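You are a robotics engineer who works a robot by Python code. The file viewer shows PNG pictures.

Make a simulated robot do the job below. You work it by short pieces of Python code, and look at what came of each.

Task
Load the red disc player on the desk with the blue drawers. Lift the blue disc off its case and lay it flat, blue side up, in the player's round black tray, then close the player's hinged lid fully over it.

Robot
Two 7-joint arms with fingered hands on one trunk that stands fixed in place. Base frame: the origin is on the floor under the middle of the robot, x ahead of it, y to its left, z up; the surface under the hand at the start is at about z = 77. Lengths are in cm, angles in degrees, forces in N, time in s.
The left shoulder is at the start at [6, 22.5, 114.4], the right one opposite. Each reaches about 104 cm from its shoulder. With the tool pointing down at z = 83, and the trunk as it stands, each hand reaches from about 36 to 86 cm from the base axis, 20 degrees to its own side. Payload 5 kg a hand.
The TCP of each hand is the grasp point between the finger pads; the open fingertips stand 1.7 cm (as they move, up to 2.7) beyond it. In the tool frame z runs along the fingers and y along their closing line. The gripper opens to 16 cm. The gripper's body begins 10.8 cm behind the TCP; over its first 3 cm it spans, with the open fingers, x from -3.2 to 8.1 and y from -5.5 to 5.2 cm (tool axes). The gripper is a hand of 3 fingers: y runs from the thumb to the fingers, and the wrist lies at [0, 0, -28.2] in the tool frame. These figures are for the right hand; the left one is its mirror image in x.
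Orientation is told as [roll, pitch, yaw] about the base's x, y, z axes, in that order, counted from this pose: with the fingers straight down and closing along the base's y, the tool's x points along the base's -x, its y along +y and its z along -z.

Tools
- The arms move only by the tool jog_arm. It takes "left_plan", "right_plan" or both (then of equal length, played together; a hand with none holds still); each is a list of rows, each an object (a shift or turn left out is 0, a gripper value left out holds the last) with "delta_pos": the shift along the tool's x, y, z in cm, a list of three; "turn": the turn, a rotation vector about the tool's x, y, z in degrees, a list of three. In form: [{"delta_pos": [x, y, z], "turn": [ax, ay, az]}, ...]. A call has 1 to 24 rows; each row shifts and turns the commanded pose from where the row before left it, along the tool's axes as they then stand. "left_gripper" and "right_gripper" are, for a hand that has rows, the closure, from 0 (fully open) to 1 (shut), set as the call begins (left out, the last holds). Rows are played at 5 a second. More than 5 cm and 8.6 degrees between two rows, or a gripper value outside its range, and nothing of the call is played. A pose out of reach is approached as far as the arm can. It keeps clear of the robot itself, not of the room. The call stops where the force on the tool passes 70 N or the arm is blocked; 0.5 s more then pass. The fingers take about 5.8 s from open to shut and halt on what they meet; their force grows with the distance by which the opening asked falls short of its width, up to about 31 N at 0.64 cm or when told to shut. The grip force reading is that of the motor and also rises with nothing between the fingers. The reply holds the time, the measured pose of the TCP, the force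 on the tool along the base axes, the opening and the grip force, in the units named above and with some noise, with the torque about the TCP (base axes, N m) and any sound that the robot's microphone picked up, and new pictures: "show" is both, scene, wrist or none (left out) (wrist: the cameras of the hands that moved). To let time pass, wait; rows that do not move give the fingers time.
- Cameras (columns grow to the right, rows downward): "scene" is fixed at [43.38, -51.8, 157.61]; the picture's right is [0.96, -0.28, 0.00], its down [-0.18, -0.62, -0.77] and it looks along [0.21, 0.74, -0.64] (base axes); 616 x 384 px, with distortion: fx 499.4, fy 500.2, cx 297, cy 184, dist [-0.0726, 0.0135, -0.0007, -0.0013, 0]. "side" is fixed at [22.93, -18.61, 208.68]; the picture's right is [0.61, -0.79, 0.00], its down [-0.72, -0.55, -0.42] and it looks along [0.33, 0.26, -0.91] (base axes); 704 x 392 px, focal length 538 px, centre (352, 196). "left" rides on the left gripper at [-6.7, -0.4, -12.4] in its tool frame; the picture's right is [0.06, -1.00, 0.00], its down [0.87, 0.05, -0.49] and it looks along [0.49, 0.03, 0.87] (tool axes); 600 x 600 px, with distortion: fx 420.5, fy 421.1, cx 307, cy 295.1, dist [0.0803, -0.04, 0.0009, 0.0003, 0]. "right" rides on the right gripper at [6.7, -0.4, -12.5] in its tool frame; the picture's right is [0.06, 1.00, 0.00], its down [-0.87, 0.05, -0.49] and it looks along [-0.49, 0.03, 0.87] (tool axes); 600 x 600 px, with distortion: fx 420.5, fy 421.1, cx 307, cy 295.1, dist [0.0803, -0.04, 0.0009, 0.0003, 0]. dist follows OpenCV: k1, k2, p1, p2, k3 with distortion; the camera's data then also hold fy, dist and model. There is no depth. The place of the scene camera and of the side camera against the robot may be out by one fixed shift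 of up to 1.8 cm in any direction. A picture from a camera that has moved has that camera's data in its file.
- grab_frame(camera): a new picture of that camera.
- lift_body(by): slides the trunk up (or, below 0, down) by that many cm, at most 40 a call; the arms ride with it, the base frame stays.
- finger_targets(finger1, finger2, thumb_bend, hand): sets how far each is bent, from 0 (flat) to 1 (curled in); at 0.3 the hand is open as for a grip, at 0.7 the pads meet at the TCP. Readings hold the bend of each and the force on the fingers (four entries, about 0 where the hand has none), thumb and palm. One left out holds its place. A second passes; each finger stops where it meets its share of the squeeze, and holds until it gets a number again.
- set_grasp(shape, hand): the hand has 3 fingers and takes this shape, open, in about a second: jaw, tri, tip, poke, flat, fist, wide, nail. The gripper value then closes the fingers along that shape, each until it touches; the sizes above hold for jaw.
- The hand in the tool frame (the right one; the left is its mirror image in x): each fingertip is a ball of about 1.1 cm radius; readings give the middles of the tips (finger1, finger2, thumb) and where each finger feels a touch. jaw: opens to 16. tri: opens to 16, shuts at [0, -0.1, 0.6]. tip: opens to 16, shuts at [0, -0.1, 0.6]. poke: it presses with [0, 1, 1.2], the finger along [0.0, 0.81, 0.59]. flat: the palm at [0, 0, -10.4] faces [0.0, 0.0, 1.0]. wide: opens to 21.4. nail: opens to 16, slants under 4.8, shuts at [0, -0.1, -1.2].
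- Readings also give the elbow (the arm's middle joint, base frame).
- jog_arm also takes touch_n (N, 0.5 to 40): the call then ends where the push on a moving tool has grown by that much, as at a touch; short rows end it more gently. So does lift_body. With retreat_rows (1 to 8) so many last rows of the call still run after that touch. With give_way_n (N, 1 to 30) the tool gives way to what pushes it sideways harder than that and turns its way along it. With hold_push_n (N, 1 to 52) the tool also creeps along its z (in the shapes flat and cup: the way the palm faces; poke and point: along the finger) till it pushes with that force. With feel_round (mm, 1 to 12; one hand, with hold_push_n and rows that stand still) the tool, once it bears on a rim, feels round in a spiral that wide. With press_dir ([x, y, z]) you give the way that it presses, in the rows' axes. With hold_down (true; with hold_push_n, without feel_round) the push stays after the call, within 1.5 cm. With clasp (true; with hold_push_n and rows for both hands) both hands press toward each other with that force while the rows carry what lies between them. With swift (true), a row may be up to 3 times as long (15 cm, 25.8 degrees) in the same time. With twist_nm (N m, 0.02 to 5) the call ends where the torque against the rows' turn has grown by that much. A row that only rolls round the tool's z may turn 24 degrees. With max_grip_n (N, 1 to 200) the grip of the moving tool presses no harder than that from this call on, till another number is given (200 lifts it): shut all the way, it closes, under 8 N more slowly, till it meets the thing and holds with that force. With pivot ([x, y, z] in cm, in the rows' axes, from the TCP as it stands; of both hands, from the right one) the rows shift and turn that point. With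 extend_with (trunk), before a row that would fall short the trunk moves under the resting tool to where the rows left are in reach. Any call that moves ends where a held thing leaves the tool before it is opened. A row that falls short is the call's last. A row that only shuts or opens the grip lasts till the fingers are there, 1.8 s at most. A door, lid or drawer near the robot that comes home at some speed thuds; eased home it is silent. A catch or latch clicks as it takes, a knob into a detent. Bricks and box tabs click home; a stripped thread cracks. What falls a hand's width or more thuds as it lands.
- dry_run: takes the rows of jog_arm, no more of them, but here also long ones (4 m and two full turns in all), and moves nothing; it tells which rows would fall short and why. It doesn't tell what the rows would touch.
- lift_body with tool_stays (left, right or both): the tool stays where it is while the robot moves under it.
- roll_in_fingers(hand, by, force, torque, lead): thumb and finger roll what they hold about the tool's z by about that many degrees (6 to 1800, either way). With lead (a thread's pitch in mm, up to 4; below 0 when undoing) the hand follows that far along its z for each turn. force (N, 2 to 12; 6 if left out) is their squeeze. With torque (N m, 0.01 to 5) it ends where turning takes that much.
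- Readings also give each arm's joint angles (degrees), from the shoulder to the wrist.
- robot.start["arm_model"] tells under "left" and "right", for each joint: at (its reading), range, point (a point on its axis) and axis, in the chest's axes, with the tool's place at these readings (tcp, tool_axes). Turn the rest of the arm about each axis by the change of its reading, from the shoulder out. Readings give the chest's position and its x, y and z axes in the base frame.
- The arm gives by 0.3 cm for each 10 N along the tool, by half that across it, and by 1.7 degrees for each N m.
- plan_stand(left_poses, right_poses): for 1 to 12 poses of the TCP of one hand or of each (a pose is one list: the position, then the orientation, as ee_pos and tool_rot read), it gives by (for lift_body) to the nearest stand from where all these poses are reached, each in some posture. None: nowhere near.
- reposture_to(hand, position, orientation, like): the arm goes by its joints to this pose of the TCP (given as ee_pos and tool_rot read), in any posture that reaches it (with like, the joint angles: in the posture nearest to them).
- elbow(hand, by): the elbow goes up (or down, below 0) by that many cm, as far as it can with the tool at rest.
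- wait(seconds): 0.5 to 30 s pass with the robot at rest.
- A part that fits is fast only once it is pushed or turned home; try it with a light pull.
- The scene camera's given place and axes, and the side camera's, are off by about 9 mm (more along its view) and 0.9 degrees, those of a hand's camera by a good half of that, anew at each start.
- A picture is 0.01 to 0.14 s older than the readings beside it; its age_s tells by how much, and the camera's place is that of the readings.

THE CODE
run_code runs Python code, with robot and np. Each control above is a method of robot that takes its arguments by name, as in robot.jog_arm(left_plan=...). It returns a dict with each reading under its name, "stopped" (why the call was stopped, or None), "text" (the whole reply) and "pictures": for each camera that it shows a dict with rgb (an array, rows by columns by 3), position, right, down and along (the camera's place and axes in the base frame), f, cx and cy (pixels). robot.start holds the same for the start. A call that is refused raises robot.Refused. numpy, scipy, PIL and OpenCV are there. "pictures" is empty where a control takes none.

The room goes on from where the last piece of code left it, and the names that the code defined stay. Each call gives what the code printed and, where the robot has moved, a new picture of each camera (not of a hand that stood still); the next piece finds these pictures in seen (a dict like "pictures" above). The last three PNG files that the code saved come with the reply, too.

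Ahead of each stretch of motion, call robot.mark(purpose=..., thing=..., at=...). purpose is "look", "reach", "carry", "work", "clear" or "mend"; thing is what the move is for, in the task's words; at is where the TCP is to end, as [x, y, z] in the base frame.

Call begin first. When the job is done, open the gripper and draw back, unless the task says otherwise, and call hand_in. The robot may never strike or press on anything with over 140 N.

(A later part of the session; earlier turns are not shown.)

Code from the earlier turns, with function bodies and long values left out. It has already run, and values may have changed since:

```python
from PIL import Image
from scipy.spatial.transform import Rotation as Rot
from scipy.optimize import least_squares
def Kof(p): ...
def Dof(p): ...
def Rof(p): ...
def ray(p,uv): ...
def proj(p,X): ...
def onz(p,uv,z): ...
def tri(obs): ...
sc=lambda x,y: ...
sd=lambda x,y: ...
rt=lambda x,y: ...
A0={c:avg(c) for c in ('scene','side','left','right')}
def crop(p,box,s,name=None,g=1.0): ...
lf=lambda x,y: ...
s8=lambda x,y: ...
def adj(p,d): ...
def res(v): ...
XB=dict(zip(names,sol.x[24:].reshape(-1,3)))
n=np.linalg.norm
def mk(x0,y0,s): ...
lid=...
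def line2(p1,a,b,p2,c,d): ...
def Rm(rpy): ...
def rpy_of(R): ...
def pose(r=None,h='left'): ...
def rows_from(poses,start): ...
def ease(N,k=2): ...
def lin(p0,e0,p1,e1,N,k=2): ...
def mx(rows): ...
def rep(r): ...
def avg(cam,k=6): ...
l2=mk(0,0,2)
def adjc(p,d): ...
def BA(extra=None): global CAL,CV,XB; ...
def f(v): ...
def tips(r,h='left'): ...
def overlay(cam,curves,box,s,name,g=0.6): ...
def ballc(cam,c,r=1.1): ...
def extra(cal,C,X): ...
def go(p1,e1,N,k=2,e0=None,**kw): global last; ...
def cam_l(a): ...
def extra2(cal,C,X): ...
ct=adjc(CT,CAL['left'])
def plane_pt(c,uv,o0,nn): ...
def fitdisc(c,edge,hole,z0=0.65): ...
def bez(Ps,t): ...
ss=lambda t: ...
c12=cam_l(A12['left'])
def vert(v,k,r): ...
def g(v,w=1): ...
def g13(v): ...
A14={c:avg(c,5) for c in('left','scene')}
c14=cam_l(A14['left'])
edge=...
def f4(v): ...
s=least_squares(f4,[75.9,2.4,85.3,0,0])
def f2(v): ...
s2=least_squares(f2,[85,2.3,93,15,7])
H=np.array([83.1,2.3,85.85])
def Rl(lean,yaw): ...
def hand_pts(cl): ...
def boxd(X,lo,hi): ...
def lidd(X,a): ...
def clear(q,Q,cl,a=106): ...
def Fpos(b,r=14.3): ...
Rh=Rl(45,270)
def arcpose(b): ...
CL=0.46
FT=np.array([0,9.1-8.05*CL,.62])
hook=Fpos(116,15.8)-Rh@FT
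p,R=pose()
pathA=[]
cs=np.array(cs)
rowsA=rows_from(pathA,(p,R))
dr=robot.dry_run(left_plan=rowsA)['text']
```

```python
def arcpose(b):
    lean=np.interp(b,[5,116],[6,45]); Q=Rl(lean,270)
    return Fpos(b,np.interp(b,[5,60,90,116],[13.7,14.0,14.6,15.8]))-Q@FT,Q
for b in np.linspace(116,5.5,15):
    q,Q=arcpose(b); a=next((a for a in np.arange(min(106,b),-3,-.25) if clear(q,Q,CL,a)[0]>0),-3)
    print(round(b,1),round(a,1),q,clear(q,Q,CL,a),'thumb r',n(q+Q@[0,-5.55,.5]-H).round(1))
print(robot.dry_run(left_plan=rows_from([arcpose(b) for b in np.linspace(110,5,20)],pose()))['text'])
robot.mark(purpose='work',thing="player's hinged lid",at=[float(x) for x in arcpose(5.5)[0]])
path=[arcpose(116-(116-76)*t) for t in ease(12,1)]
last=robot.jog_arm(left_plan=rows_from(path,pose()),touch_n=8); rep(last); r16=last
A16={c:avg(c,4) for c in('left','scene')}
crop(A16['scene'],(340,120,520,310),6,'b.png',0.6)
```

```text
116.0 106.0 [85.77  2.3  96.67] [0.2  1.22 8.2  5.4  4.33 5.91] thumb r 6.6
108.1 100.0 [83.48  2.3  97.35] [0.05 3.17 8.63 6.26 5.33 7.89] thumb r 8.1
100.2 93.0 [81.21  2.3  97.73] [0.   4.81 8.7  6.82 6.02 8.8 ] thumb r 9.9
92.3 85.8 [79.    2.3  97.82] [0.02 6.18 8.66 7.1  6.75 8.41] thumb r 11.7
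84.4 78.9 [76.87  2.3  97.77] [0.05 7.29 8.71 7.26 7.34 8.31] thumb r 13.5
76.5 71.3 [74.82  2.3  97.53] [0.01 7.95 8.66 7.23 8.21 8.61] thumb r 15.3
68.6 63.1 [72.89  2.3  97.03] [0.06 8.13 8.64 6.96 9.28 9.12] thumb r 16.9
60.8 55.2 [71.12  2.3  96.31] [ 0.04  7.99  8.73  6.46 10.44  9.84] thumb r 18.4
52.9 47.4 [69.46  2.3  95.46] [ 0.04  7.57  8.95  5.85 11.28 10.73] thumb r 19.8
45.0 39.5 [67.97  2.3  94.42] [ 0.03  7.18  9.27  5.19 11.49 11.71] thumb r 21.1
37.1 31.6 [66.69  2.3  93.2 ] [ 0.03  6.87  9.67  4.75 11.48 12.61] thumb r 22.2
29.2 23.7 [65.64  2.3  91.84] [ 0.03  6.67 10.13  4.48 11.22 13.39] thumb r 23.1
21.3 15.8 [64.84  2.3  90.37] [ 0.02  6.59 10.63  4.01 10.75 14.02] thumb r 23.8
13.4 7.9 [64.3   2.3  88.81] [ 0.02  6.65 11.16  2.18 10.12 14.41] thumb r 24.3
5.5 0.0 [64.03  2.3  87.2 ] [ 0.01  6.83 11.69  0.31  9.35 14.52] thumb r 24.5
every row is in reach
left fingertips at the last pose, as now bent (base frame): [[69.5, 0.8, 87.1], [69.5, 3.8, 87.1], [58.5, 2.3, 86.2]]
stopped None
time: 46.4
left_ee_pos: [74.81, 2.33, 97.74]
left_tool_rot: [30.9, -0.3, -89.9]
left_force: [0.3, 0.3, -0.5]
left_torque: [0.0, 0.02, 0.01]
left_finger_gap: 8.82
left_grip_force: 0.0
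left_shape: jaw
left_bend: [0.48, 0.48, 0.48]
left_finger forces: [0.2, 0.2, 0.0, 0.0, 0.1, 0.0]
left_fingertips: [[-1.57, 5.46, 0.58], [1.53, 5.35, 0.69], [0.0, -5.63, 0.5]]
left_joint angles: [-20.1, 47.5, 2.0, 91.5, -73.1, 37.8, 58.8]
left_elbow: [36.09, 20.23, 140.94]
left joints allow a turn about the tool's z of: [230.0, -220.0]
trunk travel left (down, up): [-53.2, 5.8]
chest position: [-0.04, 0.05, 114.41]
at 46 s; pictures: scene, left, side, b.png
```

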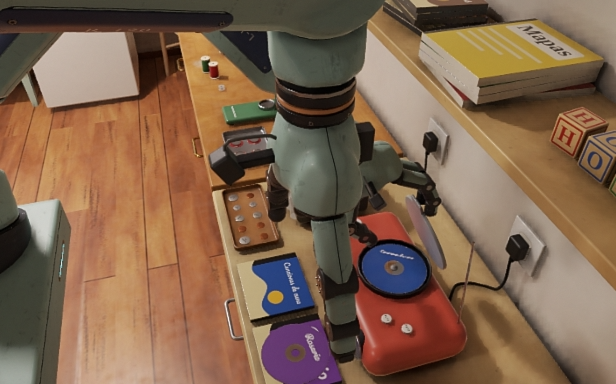

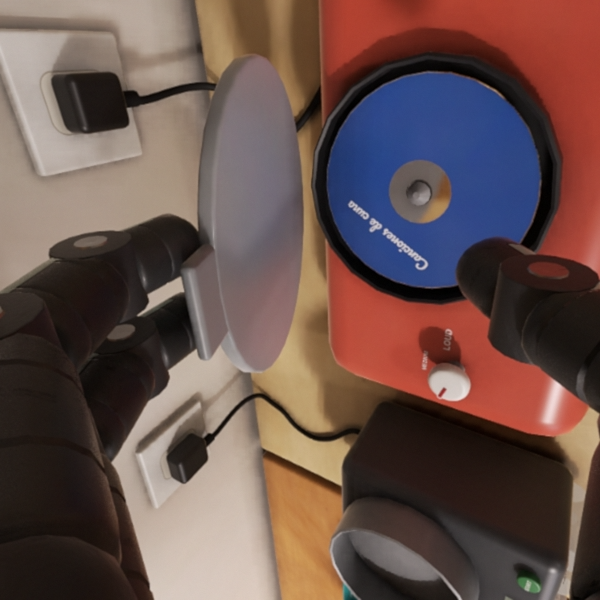

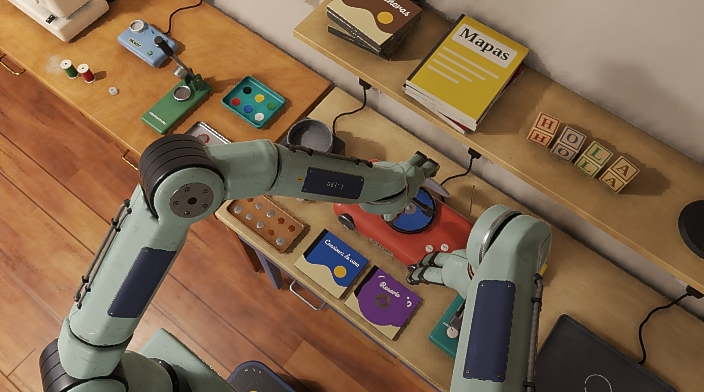

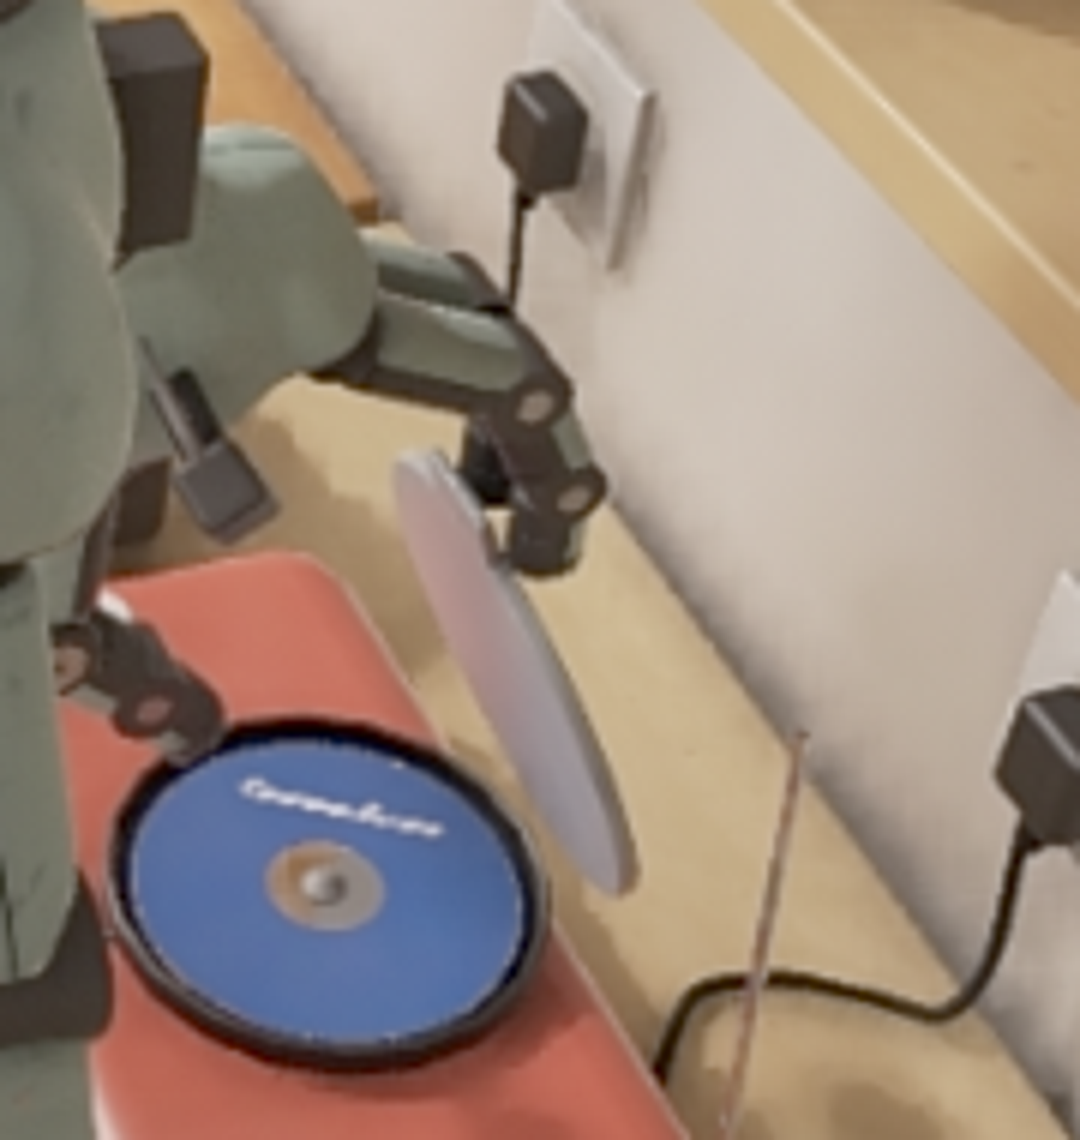

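```python
bs=list(np.linspace(76,14,15)[1:])+[11.5,9.8,8.8,8.0,7.3,6.6,5.9,5.2,4.5,3.8]
path=[arcpose(b) for b in bs]
last=robot.jog_arm(left_plan=rows_from(path,arcpose(76)),touch_n=4); rep(last); r17=last
A17={c:avg(c,4) for c in('left','scene')}
crop(A17['left'],(0,0,600,600),2,'a.png',0.6)
crop(A17['scene'],(330,190,470,330),8,'b.png',0.6)
```

```text
stopped stopped in row 22 (left hand): the force on the tool changed by as much as was asked; the commanded pose now lies on the row's line, as far along as the tool got
time: 54.1
left_ee_pos: [63.88, 2.32, 87.51]
left_tool_rot: [6.5, -0.2, -89.8]
left_force: [0.1, 0.0, 1.3]
left_torque: [0.04, -0.04, 0.01]
left_finger_gap: 8.85
left_grip_force: 0.1
left_shape: jaw
left_bend: [0.48, 0.48, 0.48]
left_finger forces: [0.1, 0.6, 0.0, 0.0, 0.0, 0.1]
left_fingertips: [[-1.57, 5.46, 0.58], [1.53, 5.35, 0.69], [0.0, -5.63, 0.5]]
left_touch: [-, [1.75, 5.64, 1.83], -]
left_joint angles: [-11.8, 54.0, 11.2, 91.3, -58.7, 52.4, 38.9]
left_elbow: [40.13, 22.24, 136.4]
left joints allow a turn about the tool's z of: [210.0, -230.0]
trunk travel left (down, up): [-53.3, 5.7]
chest position: [-0.07, -0.08, 114.42]
stopped in row 22 (left hand): the force on the tool changed by as much as was asked; the commanded pose now lies on the row's line, as far along as the tool got
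at 54 s; pictures: scene, left, side, a.png, b.png
```

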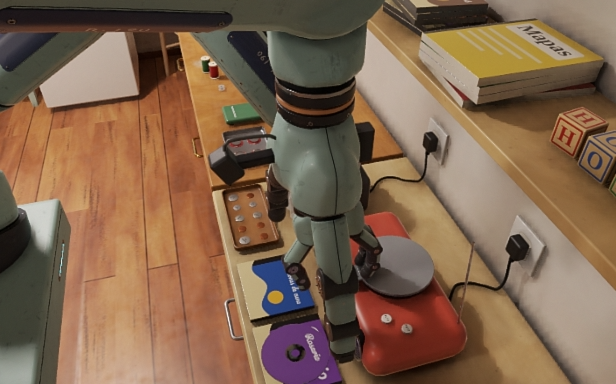

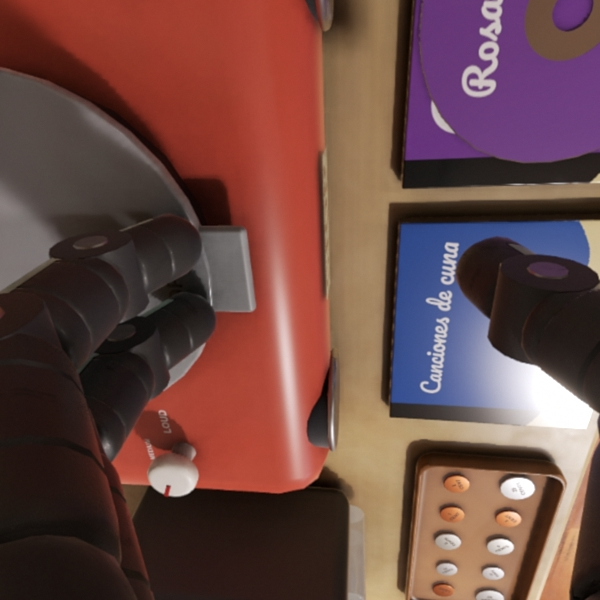

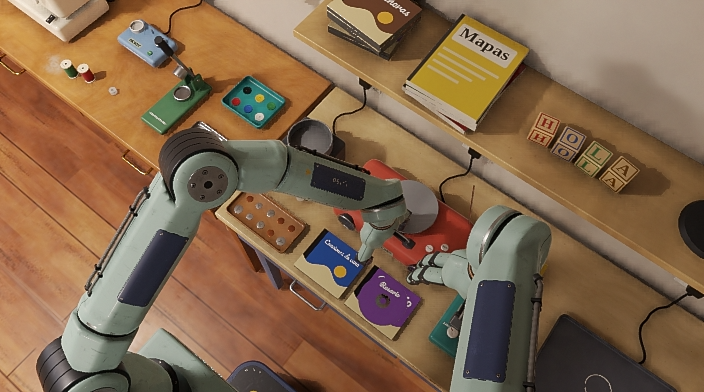

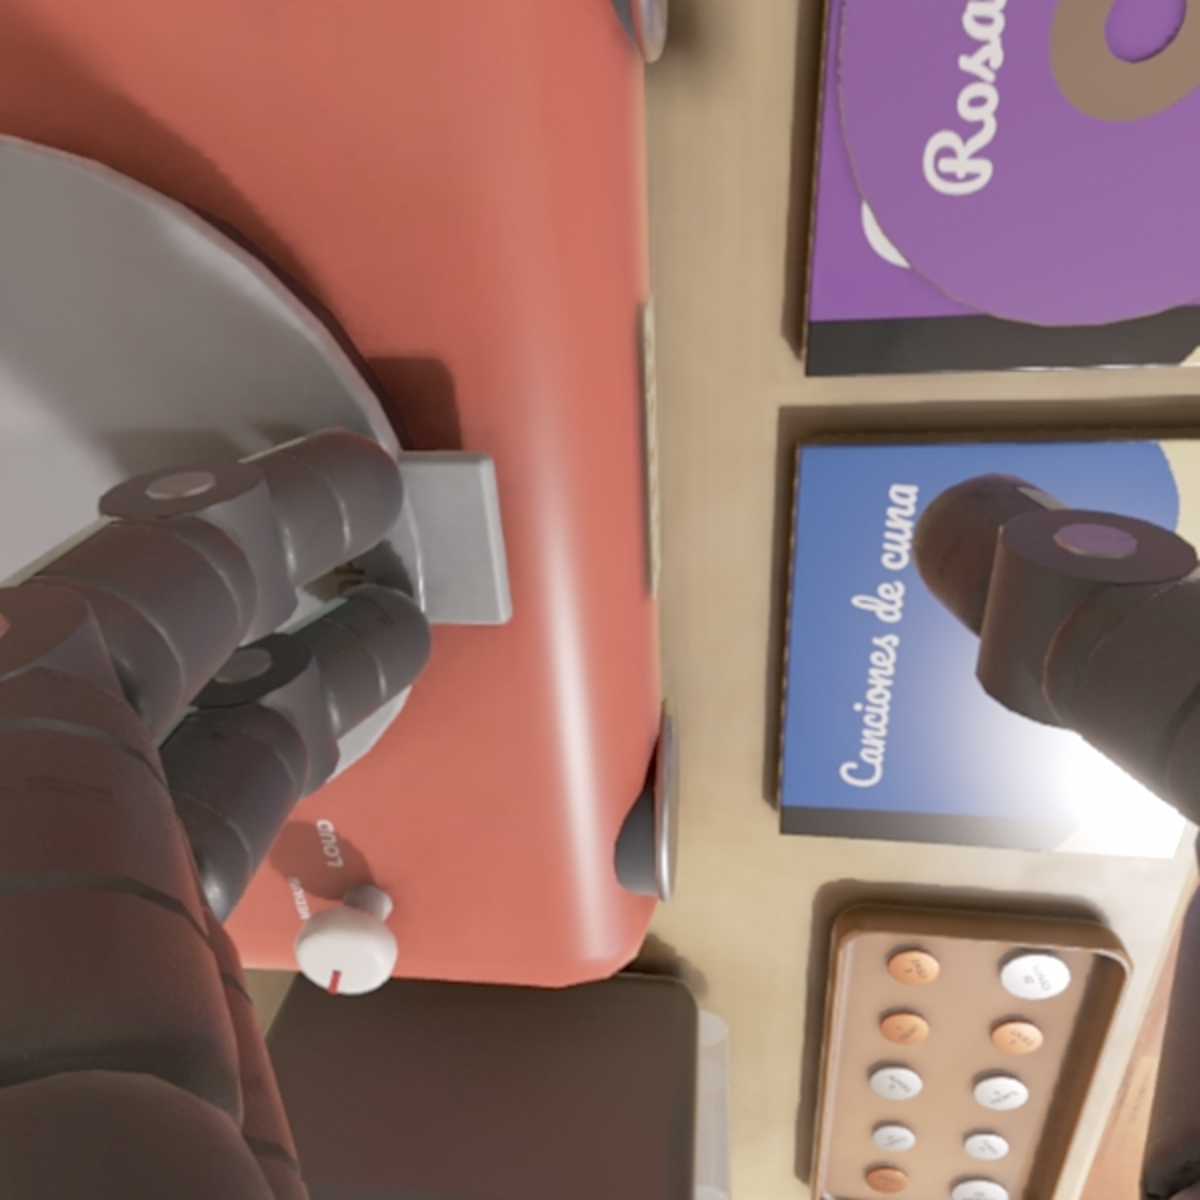

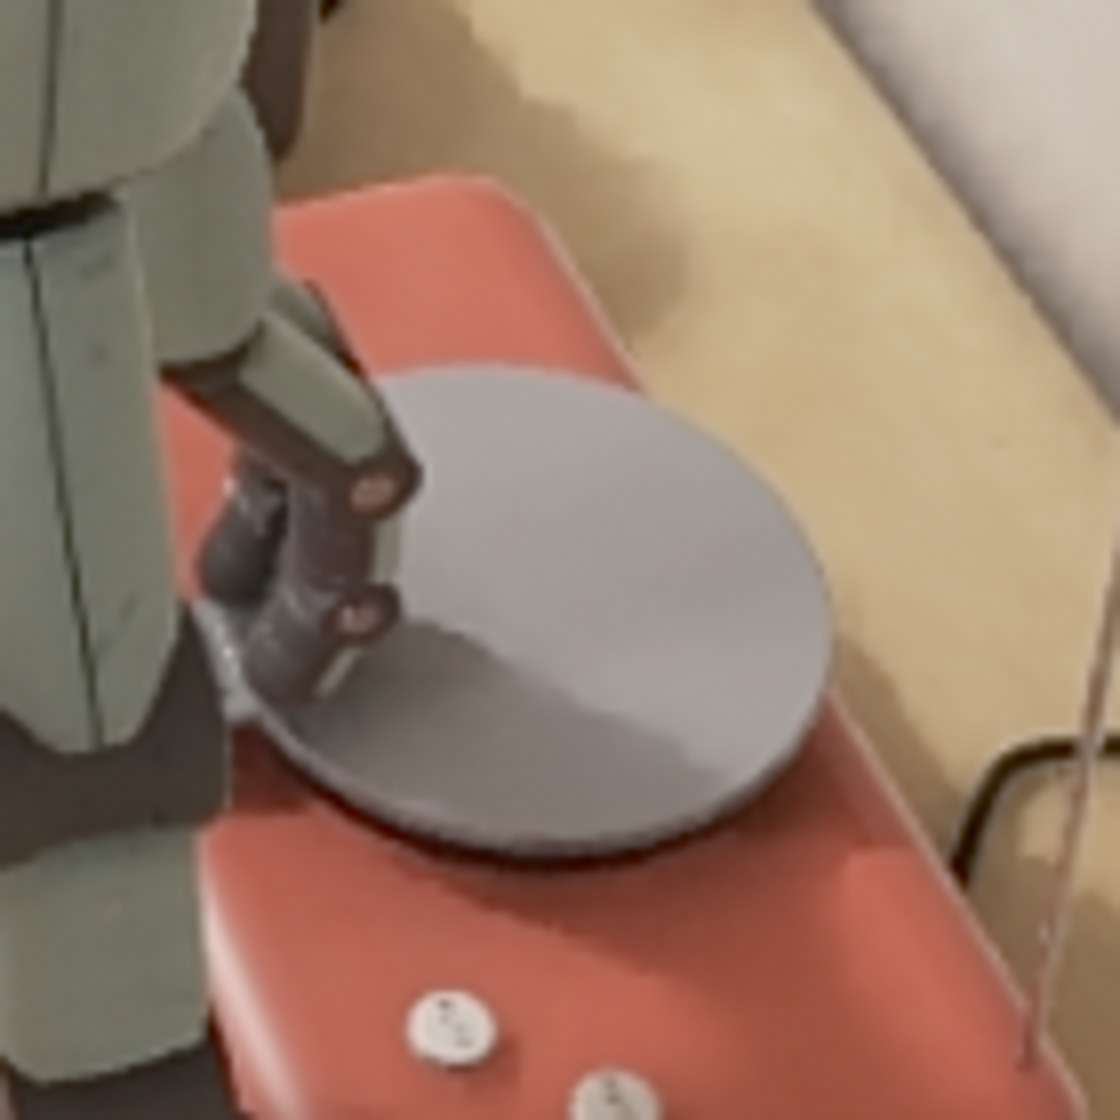

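```python
p,R=pose(); print('contact',p+R@np.array([1.75,5.64,1.83]))
c17=cam_l(A17['left']); sb8=mk(330,190,8)
A17['side']=avg('side',4)
top=[sb8(*q) for q in [(490,363),(620,385),(740,450),(810,540),(831,630),(800,725),(700,808),(560,840),(420,818),(320,765),(400,372)]]
topl=[l2(*q) for q in [(0,140),(130,182),(250,262),(335,352),(410,520),(378,738)]]
def f5(v):
    nn=np.array([np.sin(np.radians(v[3])),0,np.cos(np.radians(v[3]))])
    return [n(plane_pt(CV['scene'],uv,v[:3],nn)-v[:3])-v[4] for uv in top]+[n(plane_pt(c17,uv,v[:3],nn)-v[:3])-v[4] for uv in topl]
s=least_squares(f5,[75.8,2.3,86.3,0,7]); print('lid top',s.x,np.std(s.fun))
# thickness from the earlier side-on view
c16=cam_l(A16['left']); a=plane_pt(c16,(200,190),np.array([0,-1.5,0]),np.array([0,1.,0])); b=plane_pt(c16,(216,190),np.array([0,-1.5,0]),np.array([0,1.,0])); print('thickness',n(a-b))
crop(A17['side'],(330,150,480,270),8,'a.png',0.6)
```

```text
contact [69.68  4.09 86.32]
lid top [75.91  2.52 86.05 -1.03  7.1 ] 0.09304636857733506
thickness 0.4453817588858452
at 54 s; pictures: a.png
```

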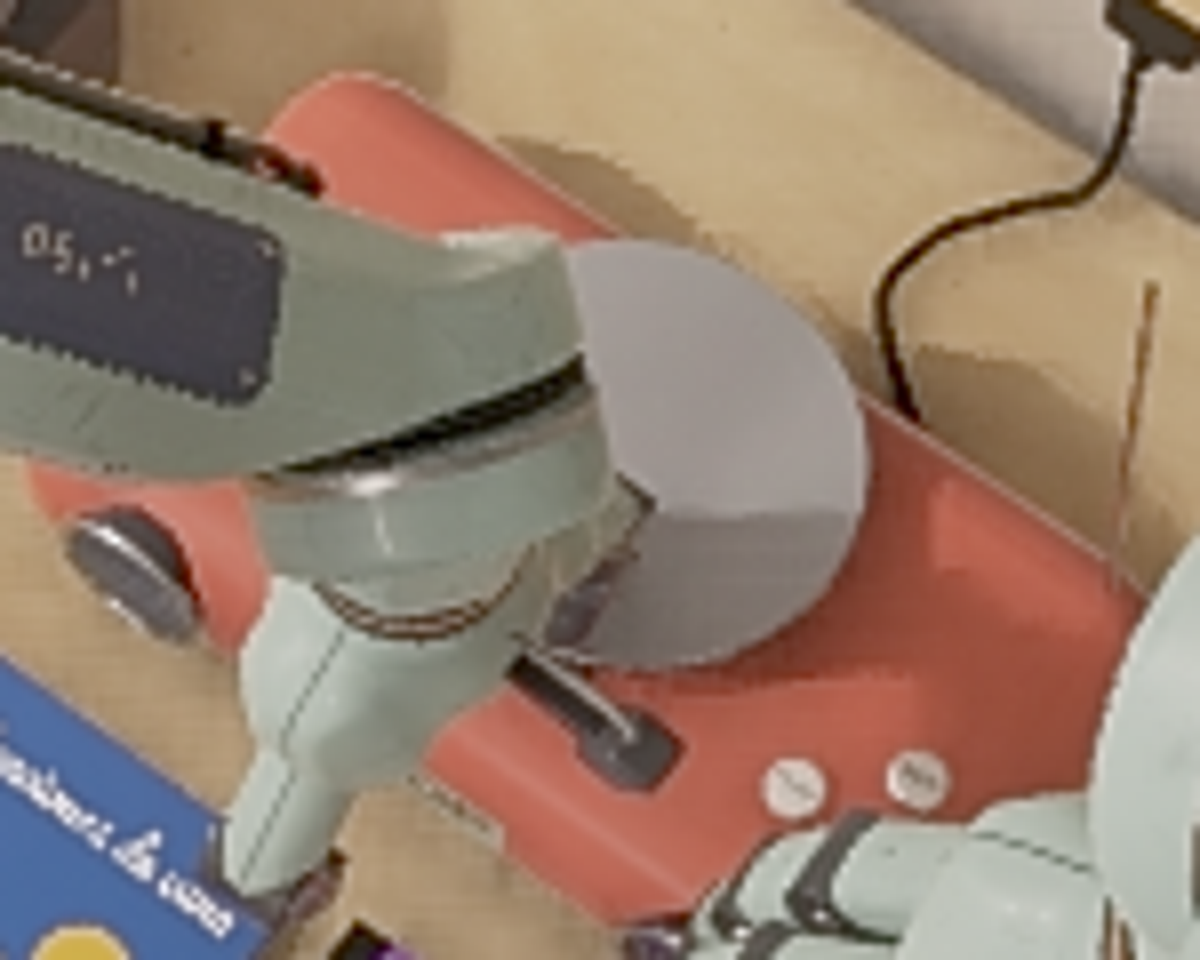

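```python
p,R=pose(); end=np.array([52,14,104.])
path=[(bez([p,p+[-1,0,8],end],t),Rl(6.5,270)) for t in ease(14,2)]
robot.mark(purpose='clear',thing="player's hinged lid",at=[float(x) for x in end])
last=robot.jog_arm(left_plan=rows_from(path,(p,R)),left_gripper=0.0); rep(last)
A18={c:avg(c,4) for c in('left','scene','side','right')}
crop(A18['side'],(200,110,520,370),4,'a.png',0.8)
crop(A18['scene'],(330,190,470,330),8,'b.png',0.6)
im=Image.new('RGB',(1200,900)); im.paste(crop(A0['right'],(300,50,600,500),2,None,.7),(0,0)); im.paste(crop(A18['right'],(300,50,600,500),2,None,.7),(600,0)); im.save('c.png')
```

```text
stopped None
time: 57.4
left_ee_pos: [52.26, 13.83, 104.08]
left_tool_rot: [6.1, 0.3, -89.9]
left_force: [0.4, -0.1, -0.2]
left_torque: [-0.03, 0.03, 0.01]
left_finger_gap: 15.99
left_grip_force: 0.2
left_shape: jaw
left_bend: [0.3, 0.3, 0.28]
left_finger forces: [0.1, 0.0, 0.0, 0.0, 0.0, 0.0]
left_fingertips: [[-1.5, 8.88, 0.63], [1.47, 9.0, 0.59], [-0.01, -9.23, 0.45]]
left_joint angles: [-6.4, 21.7, 14.5, 114.4, -51.0, 60.0, 26.7]
left_elbow: [24.08, 31.89, 149.34]
left joints allow a turn about the tool's z of: [210.0, -300.0]
trunk travel left (down, up): [-53.3, 5.7]
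chest position: [-0.06, -0.07, 114.42]
at 57 s; pictures: scene, left, side, a.png, b.png, c.png
```

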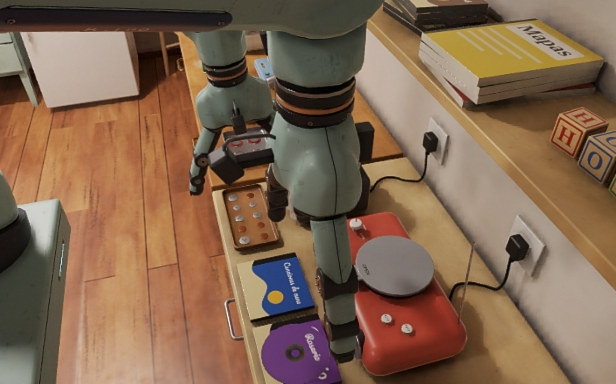

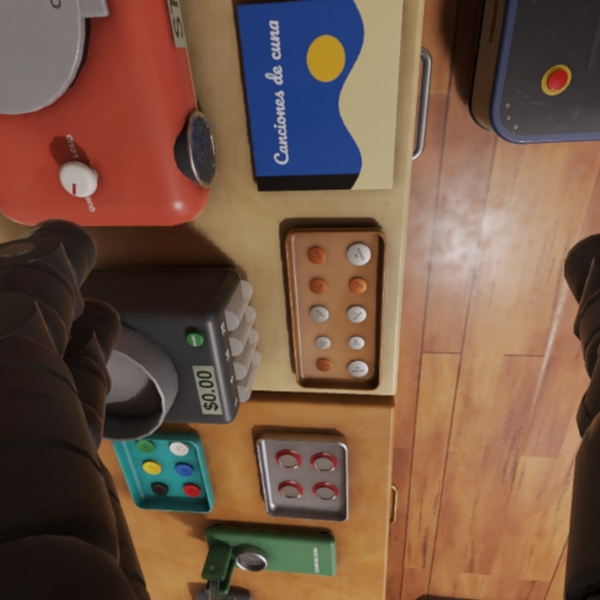

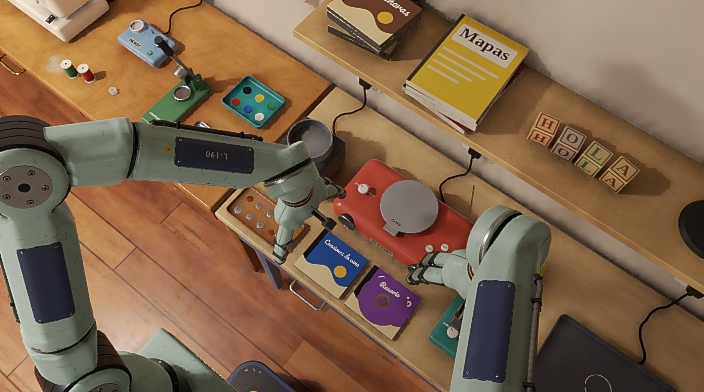

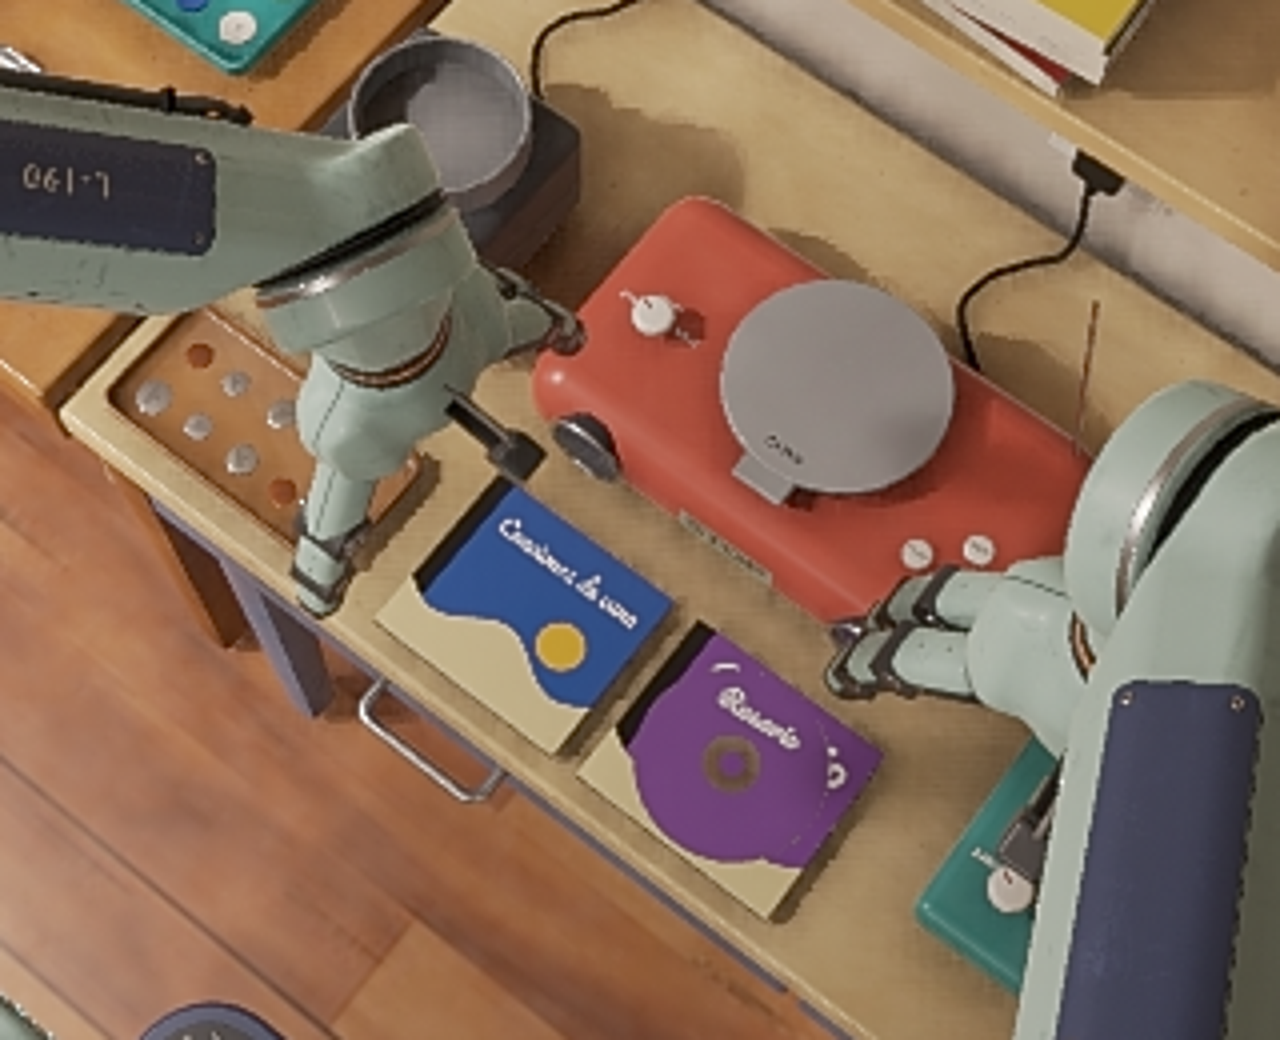

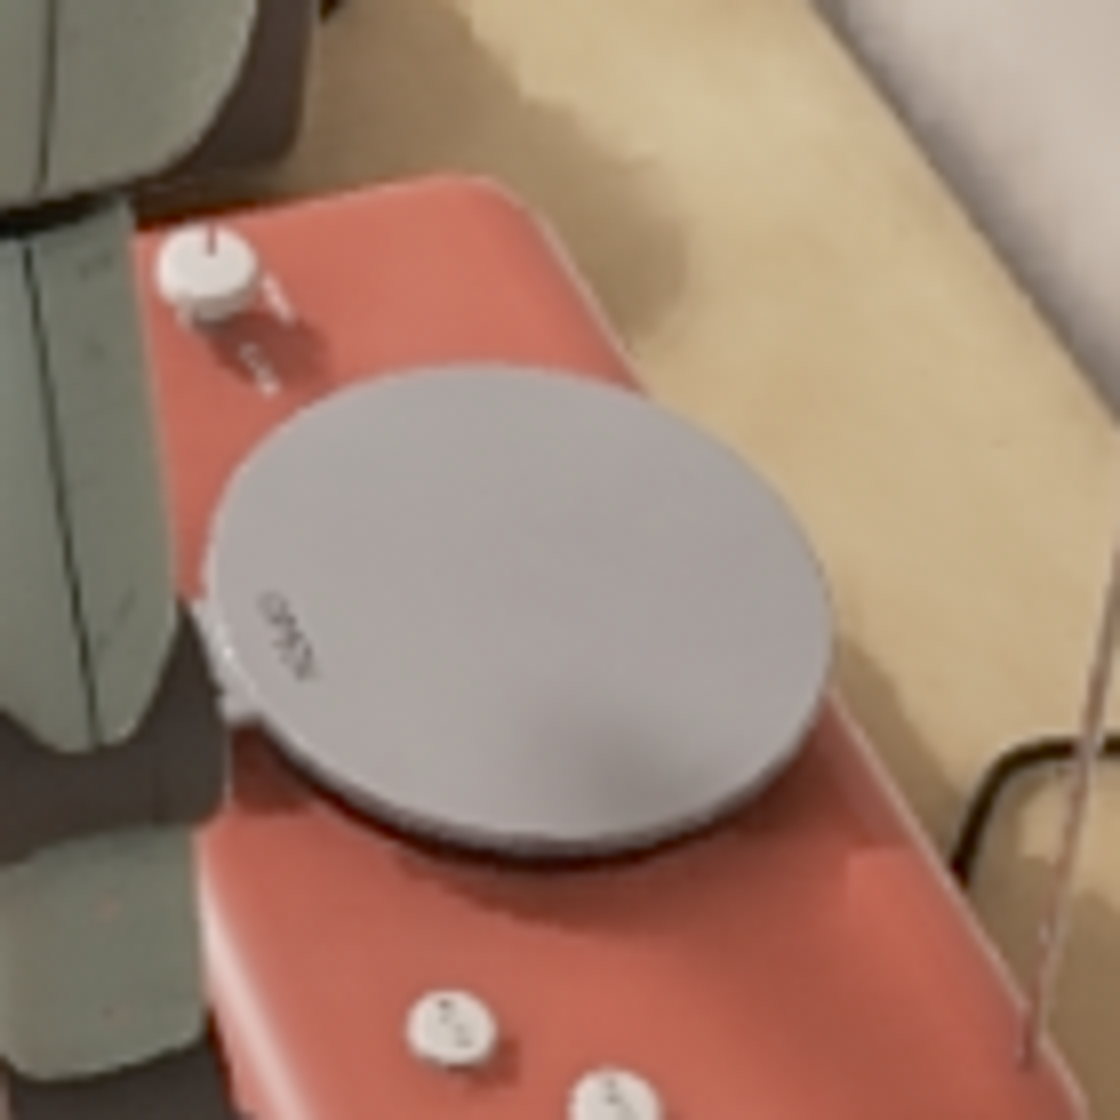

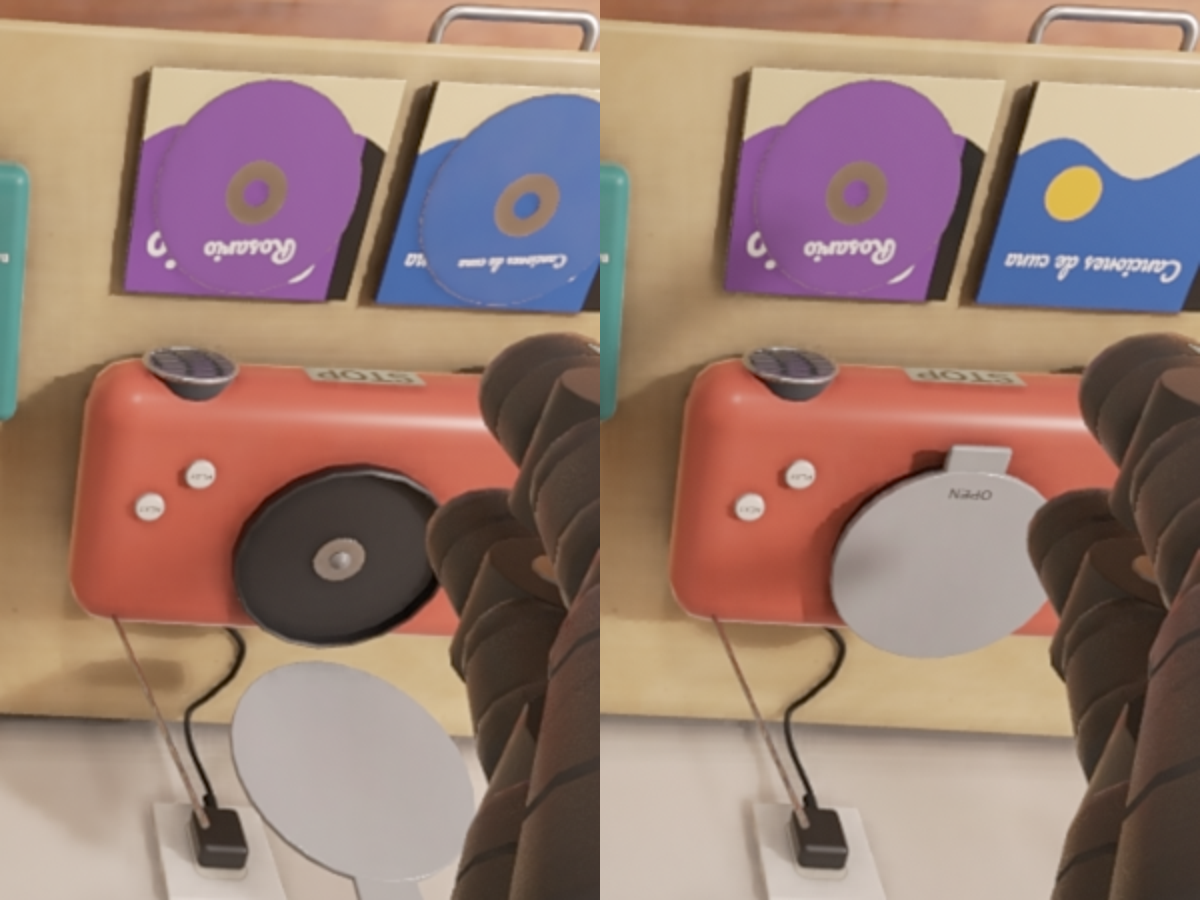

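Request:
hand_in()

```text
Handed in.
```

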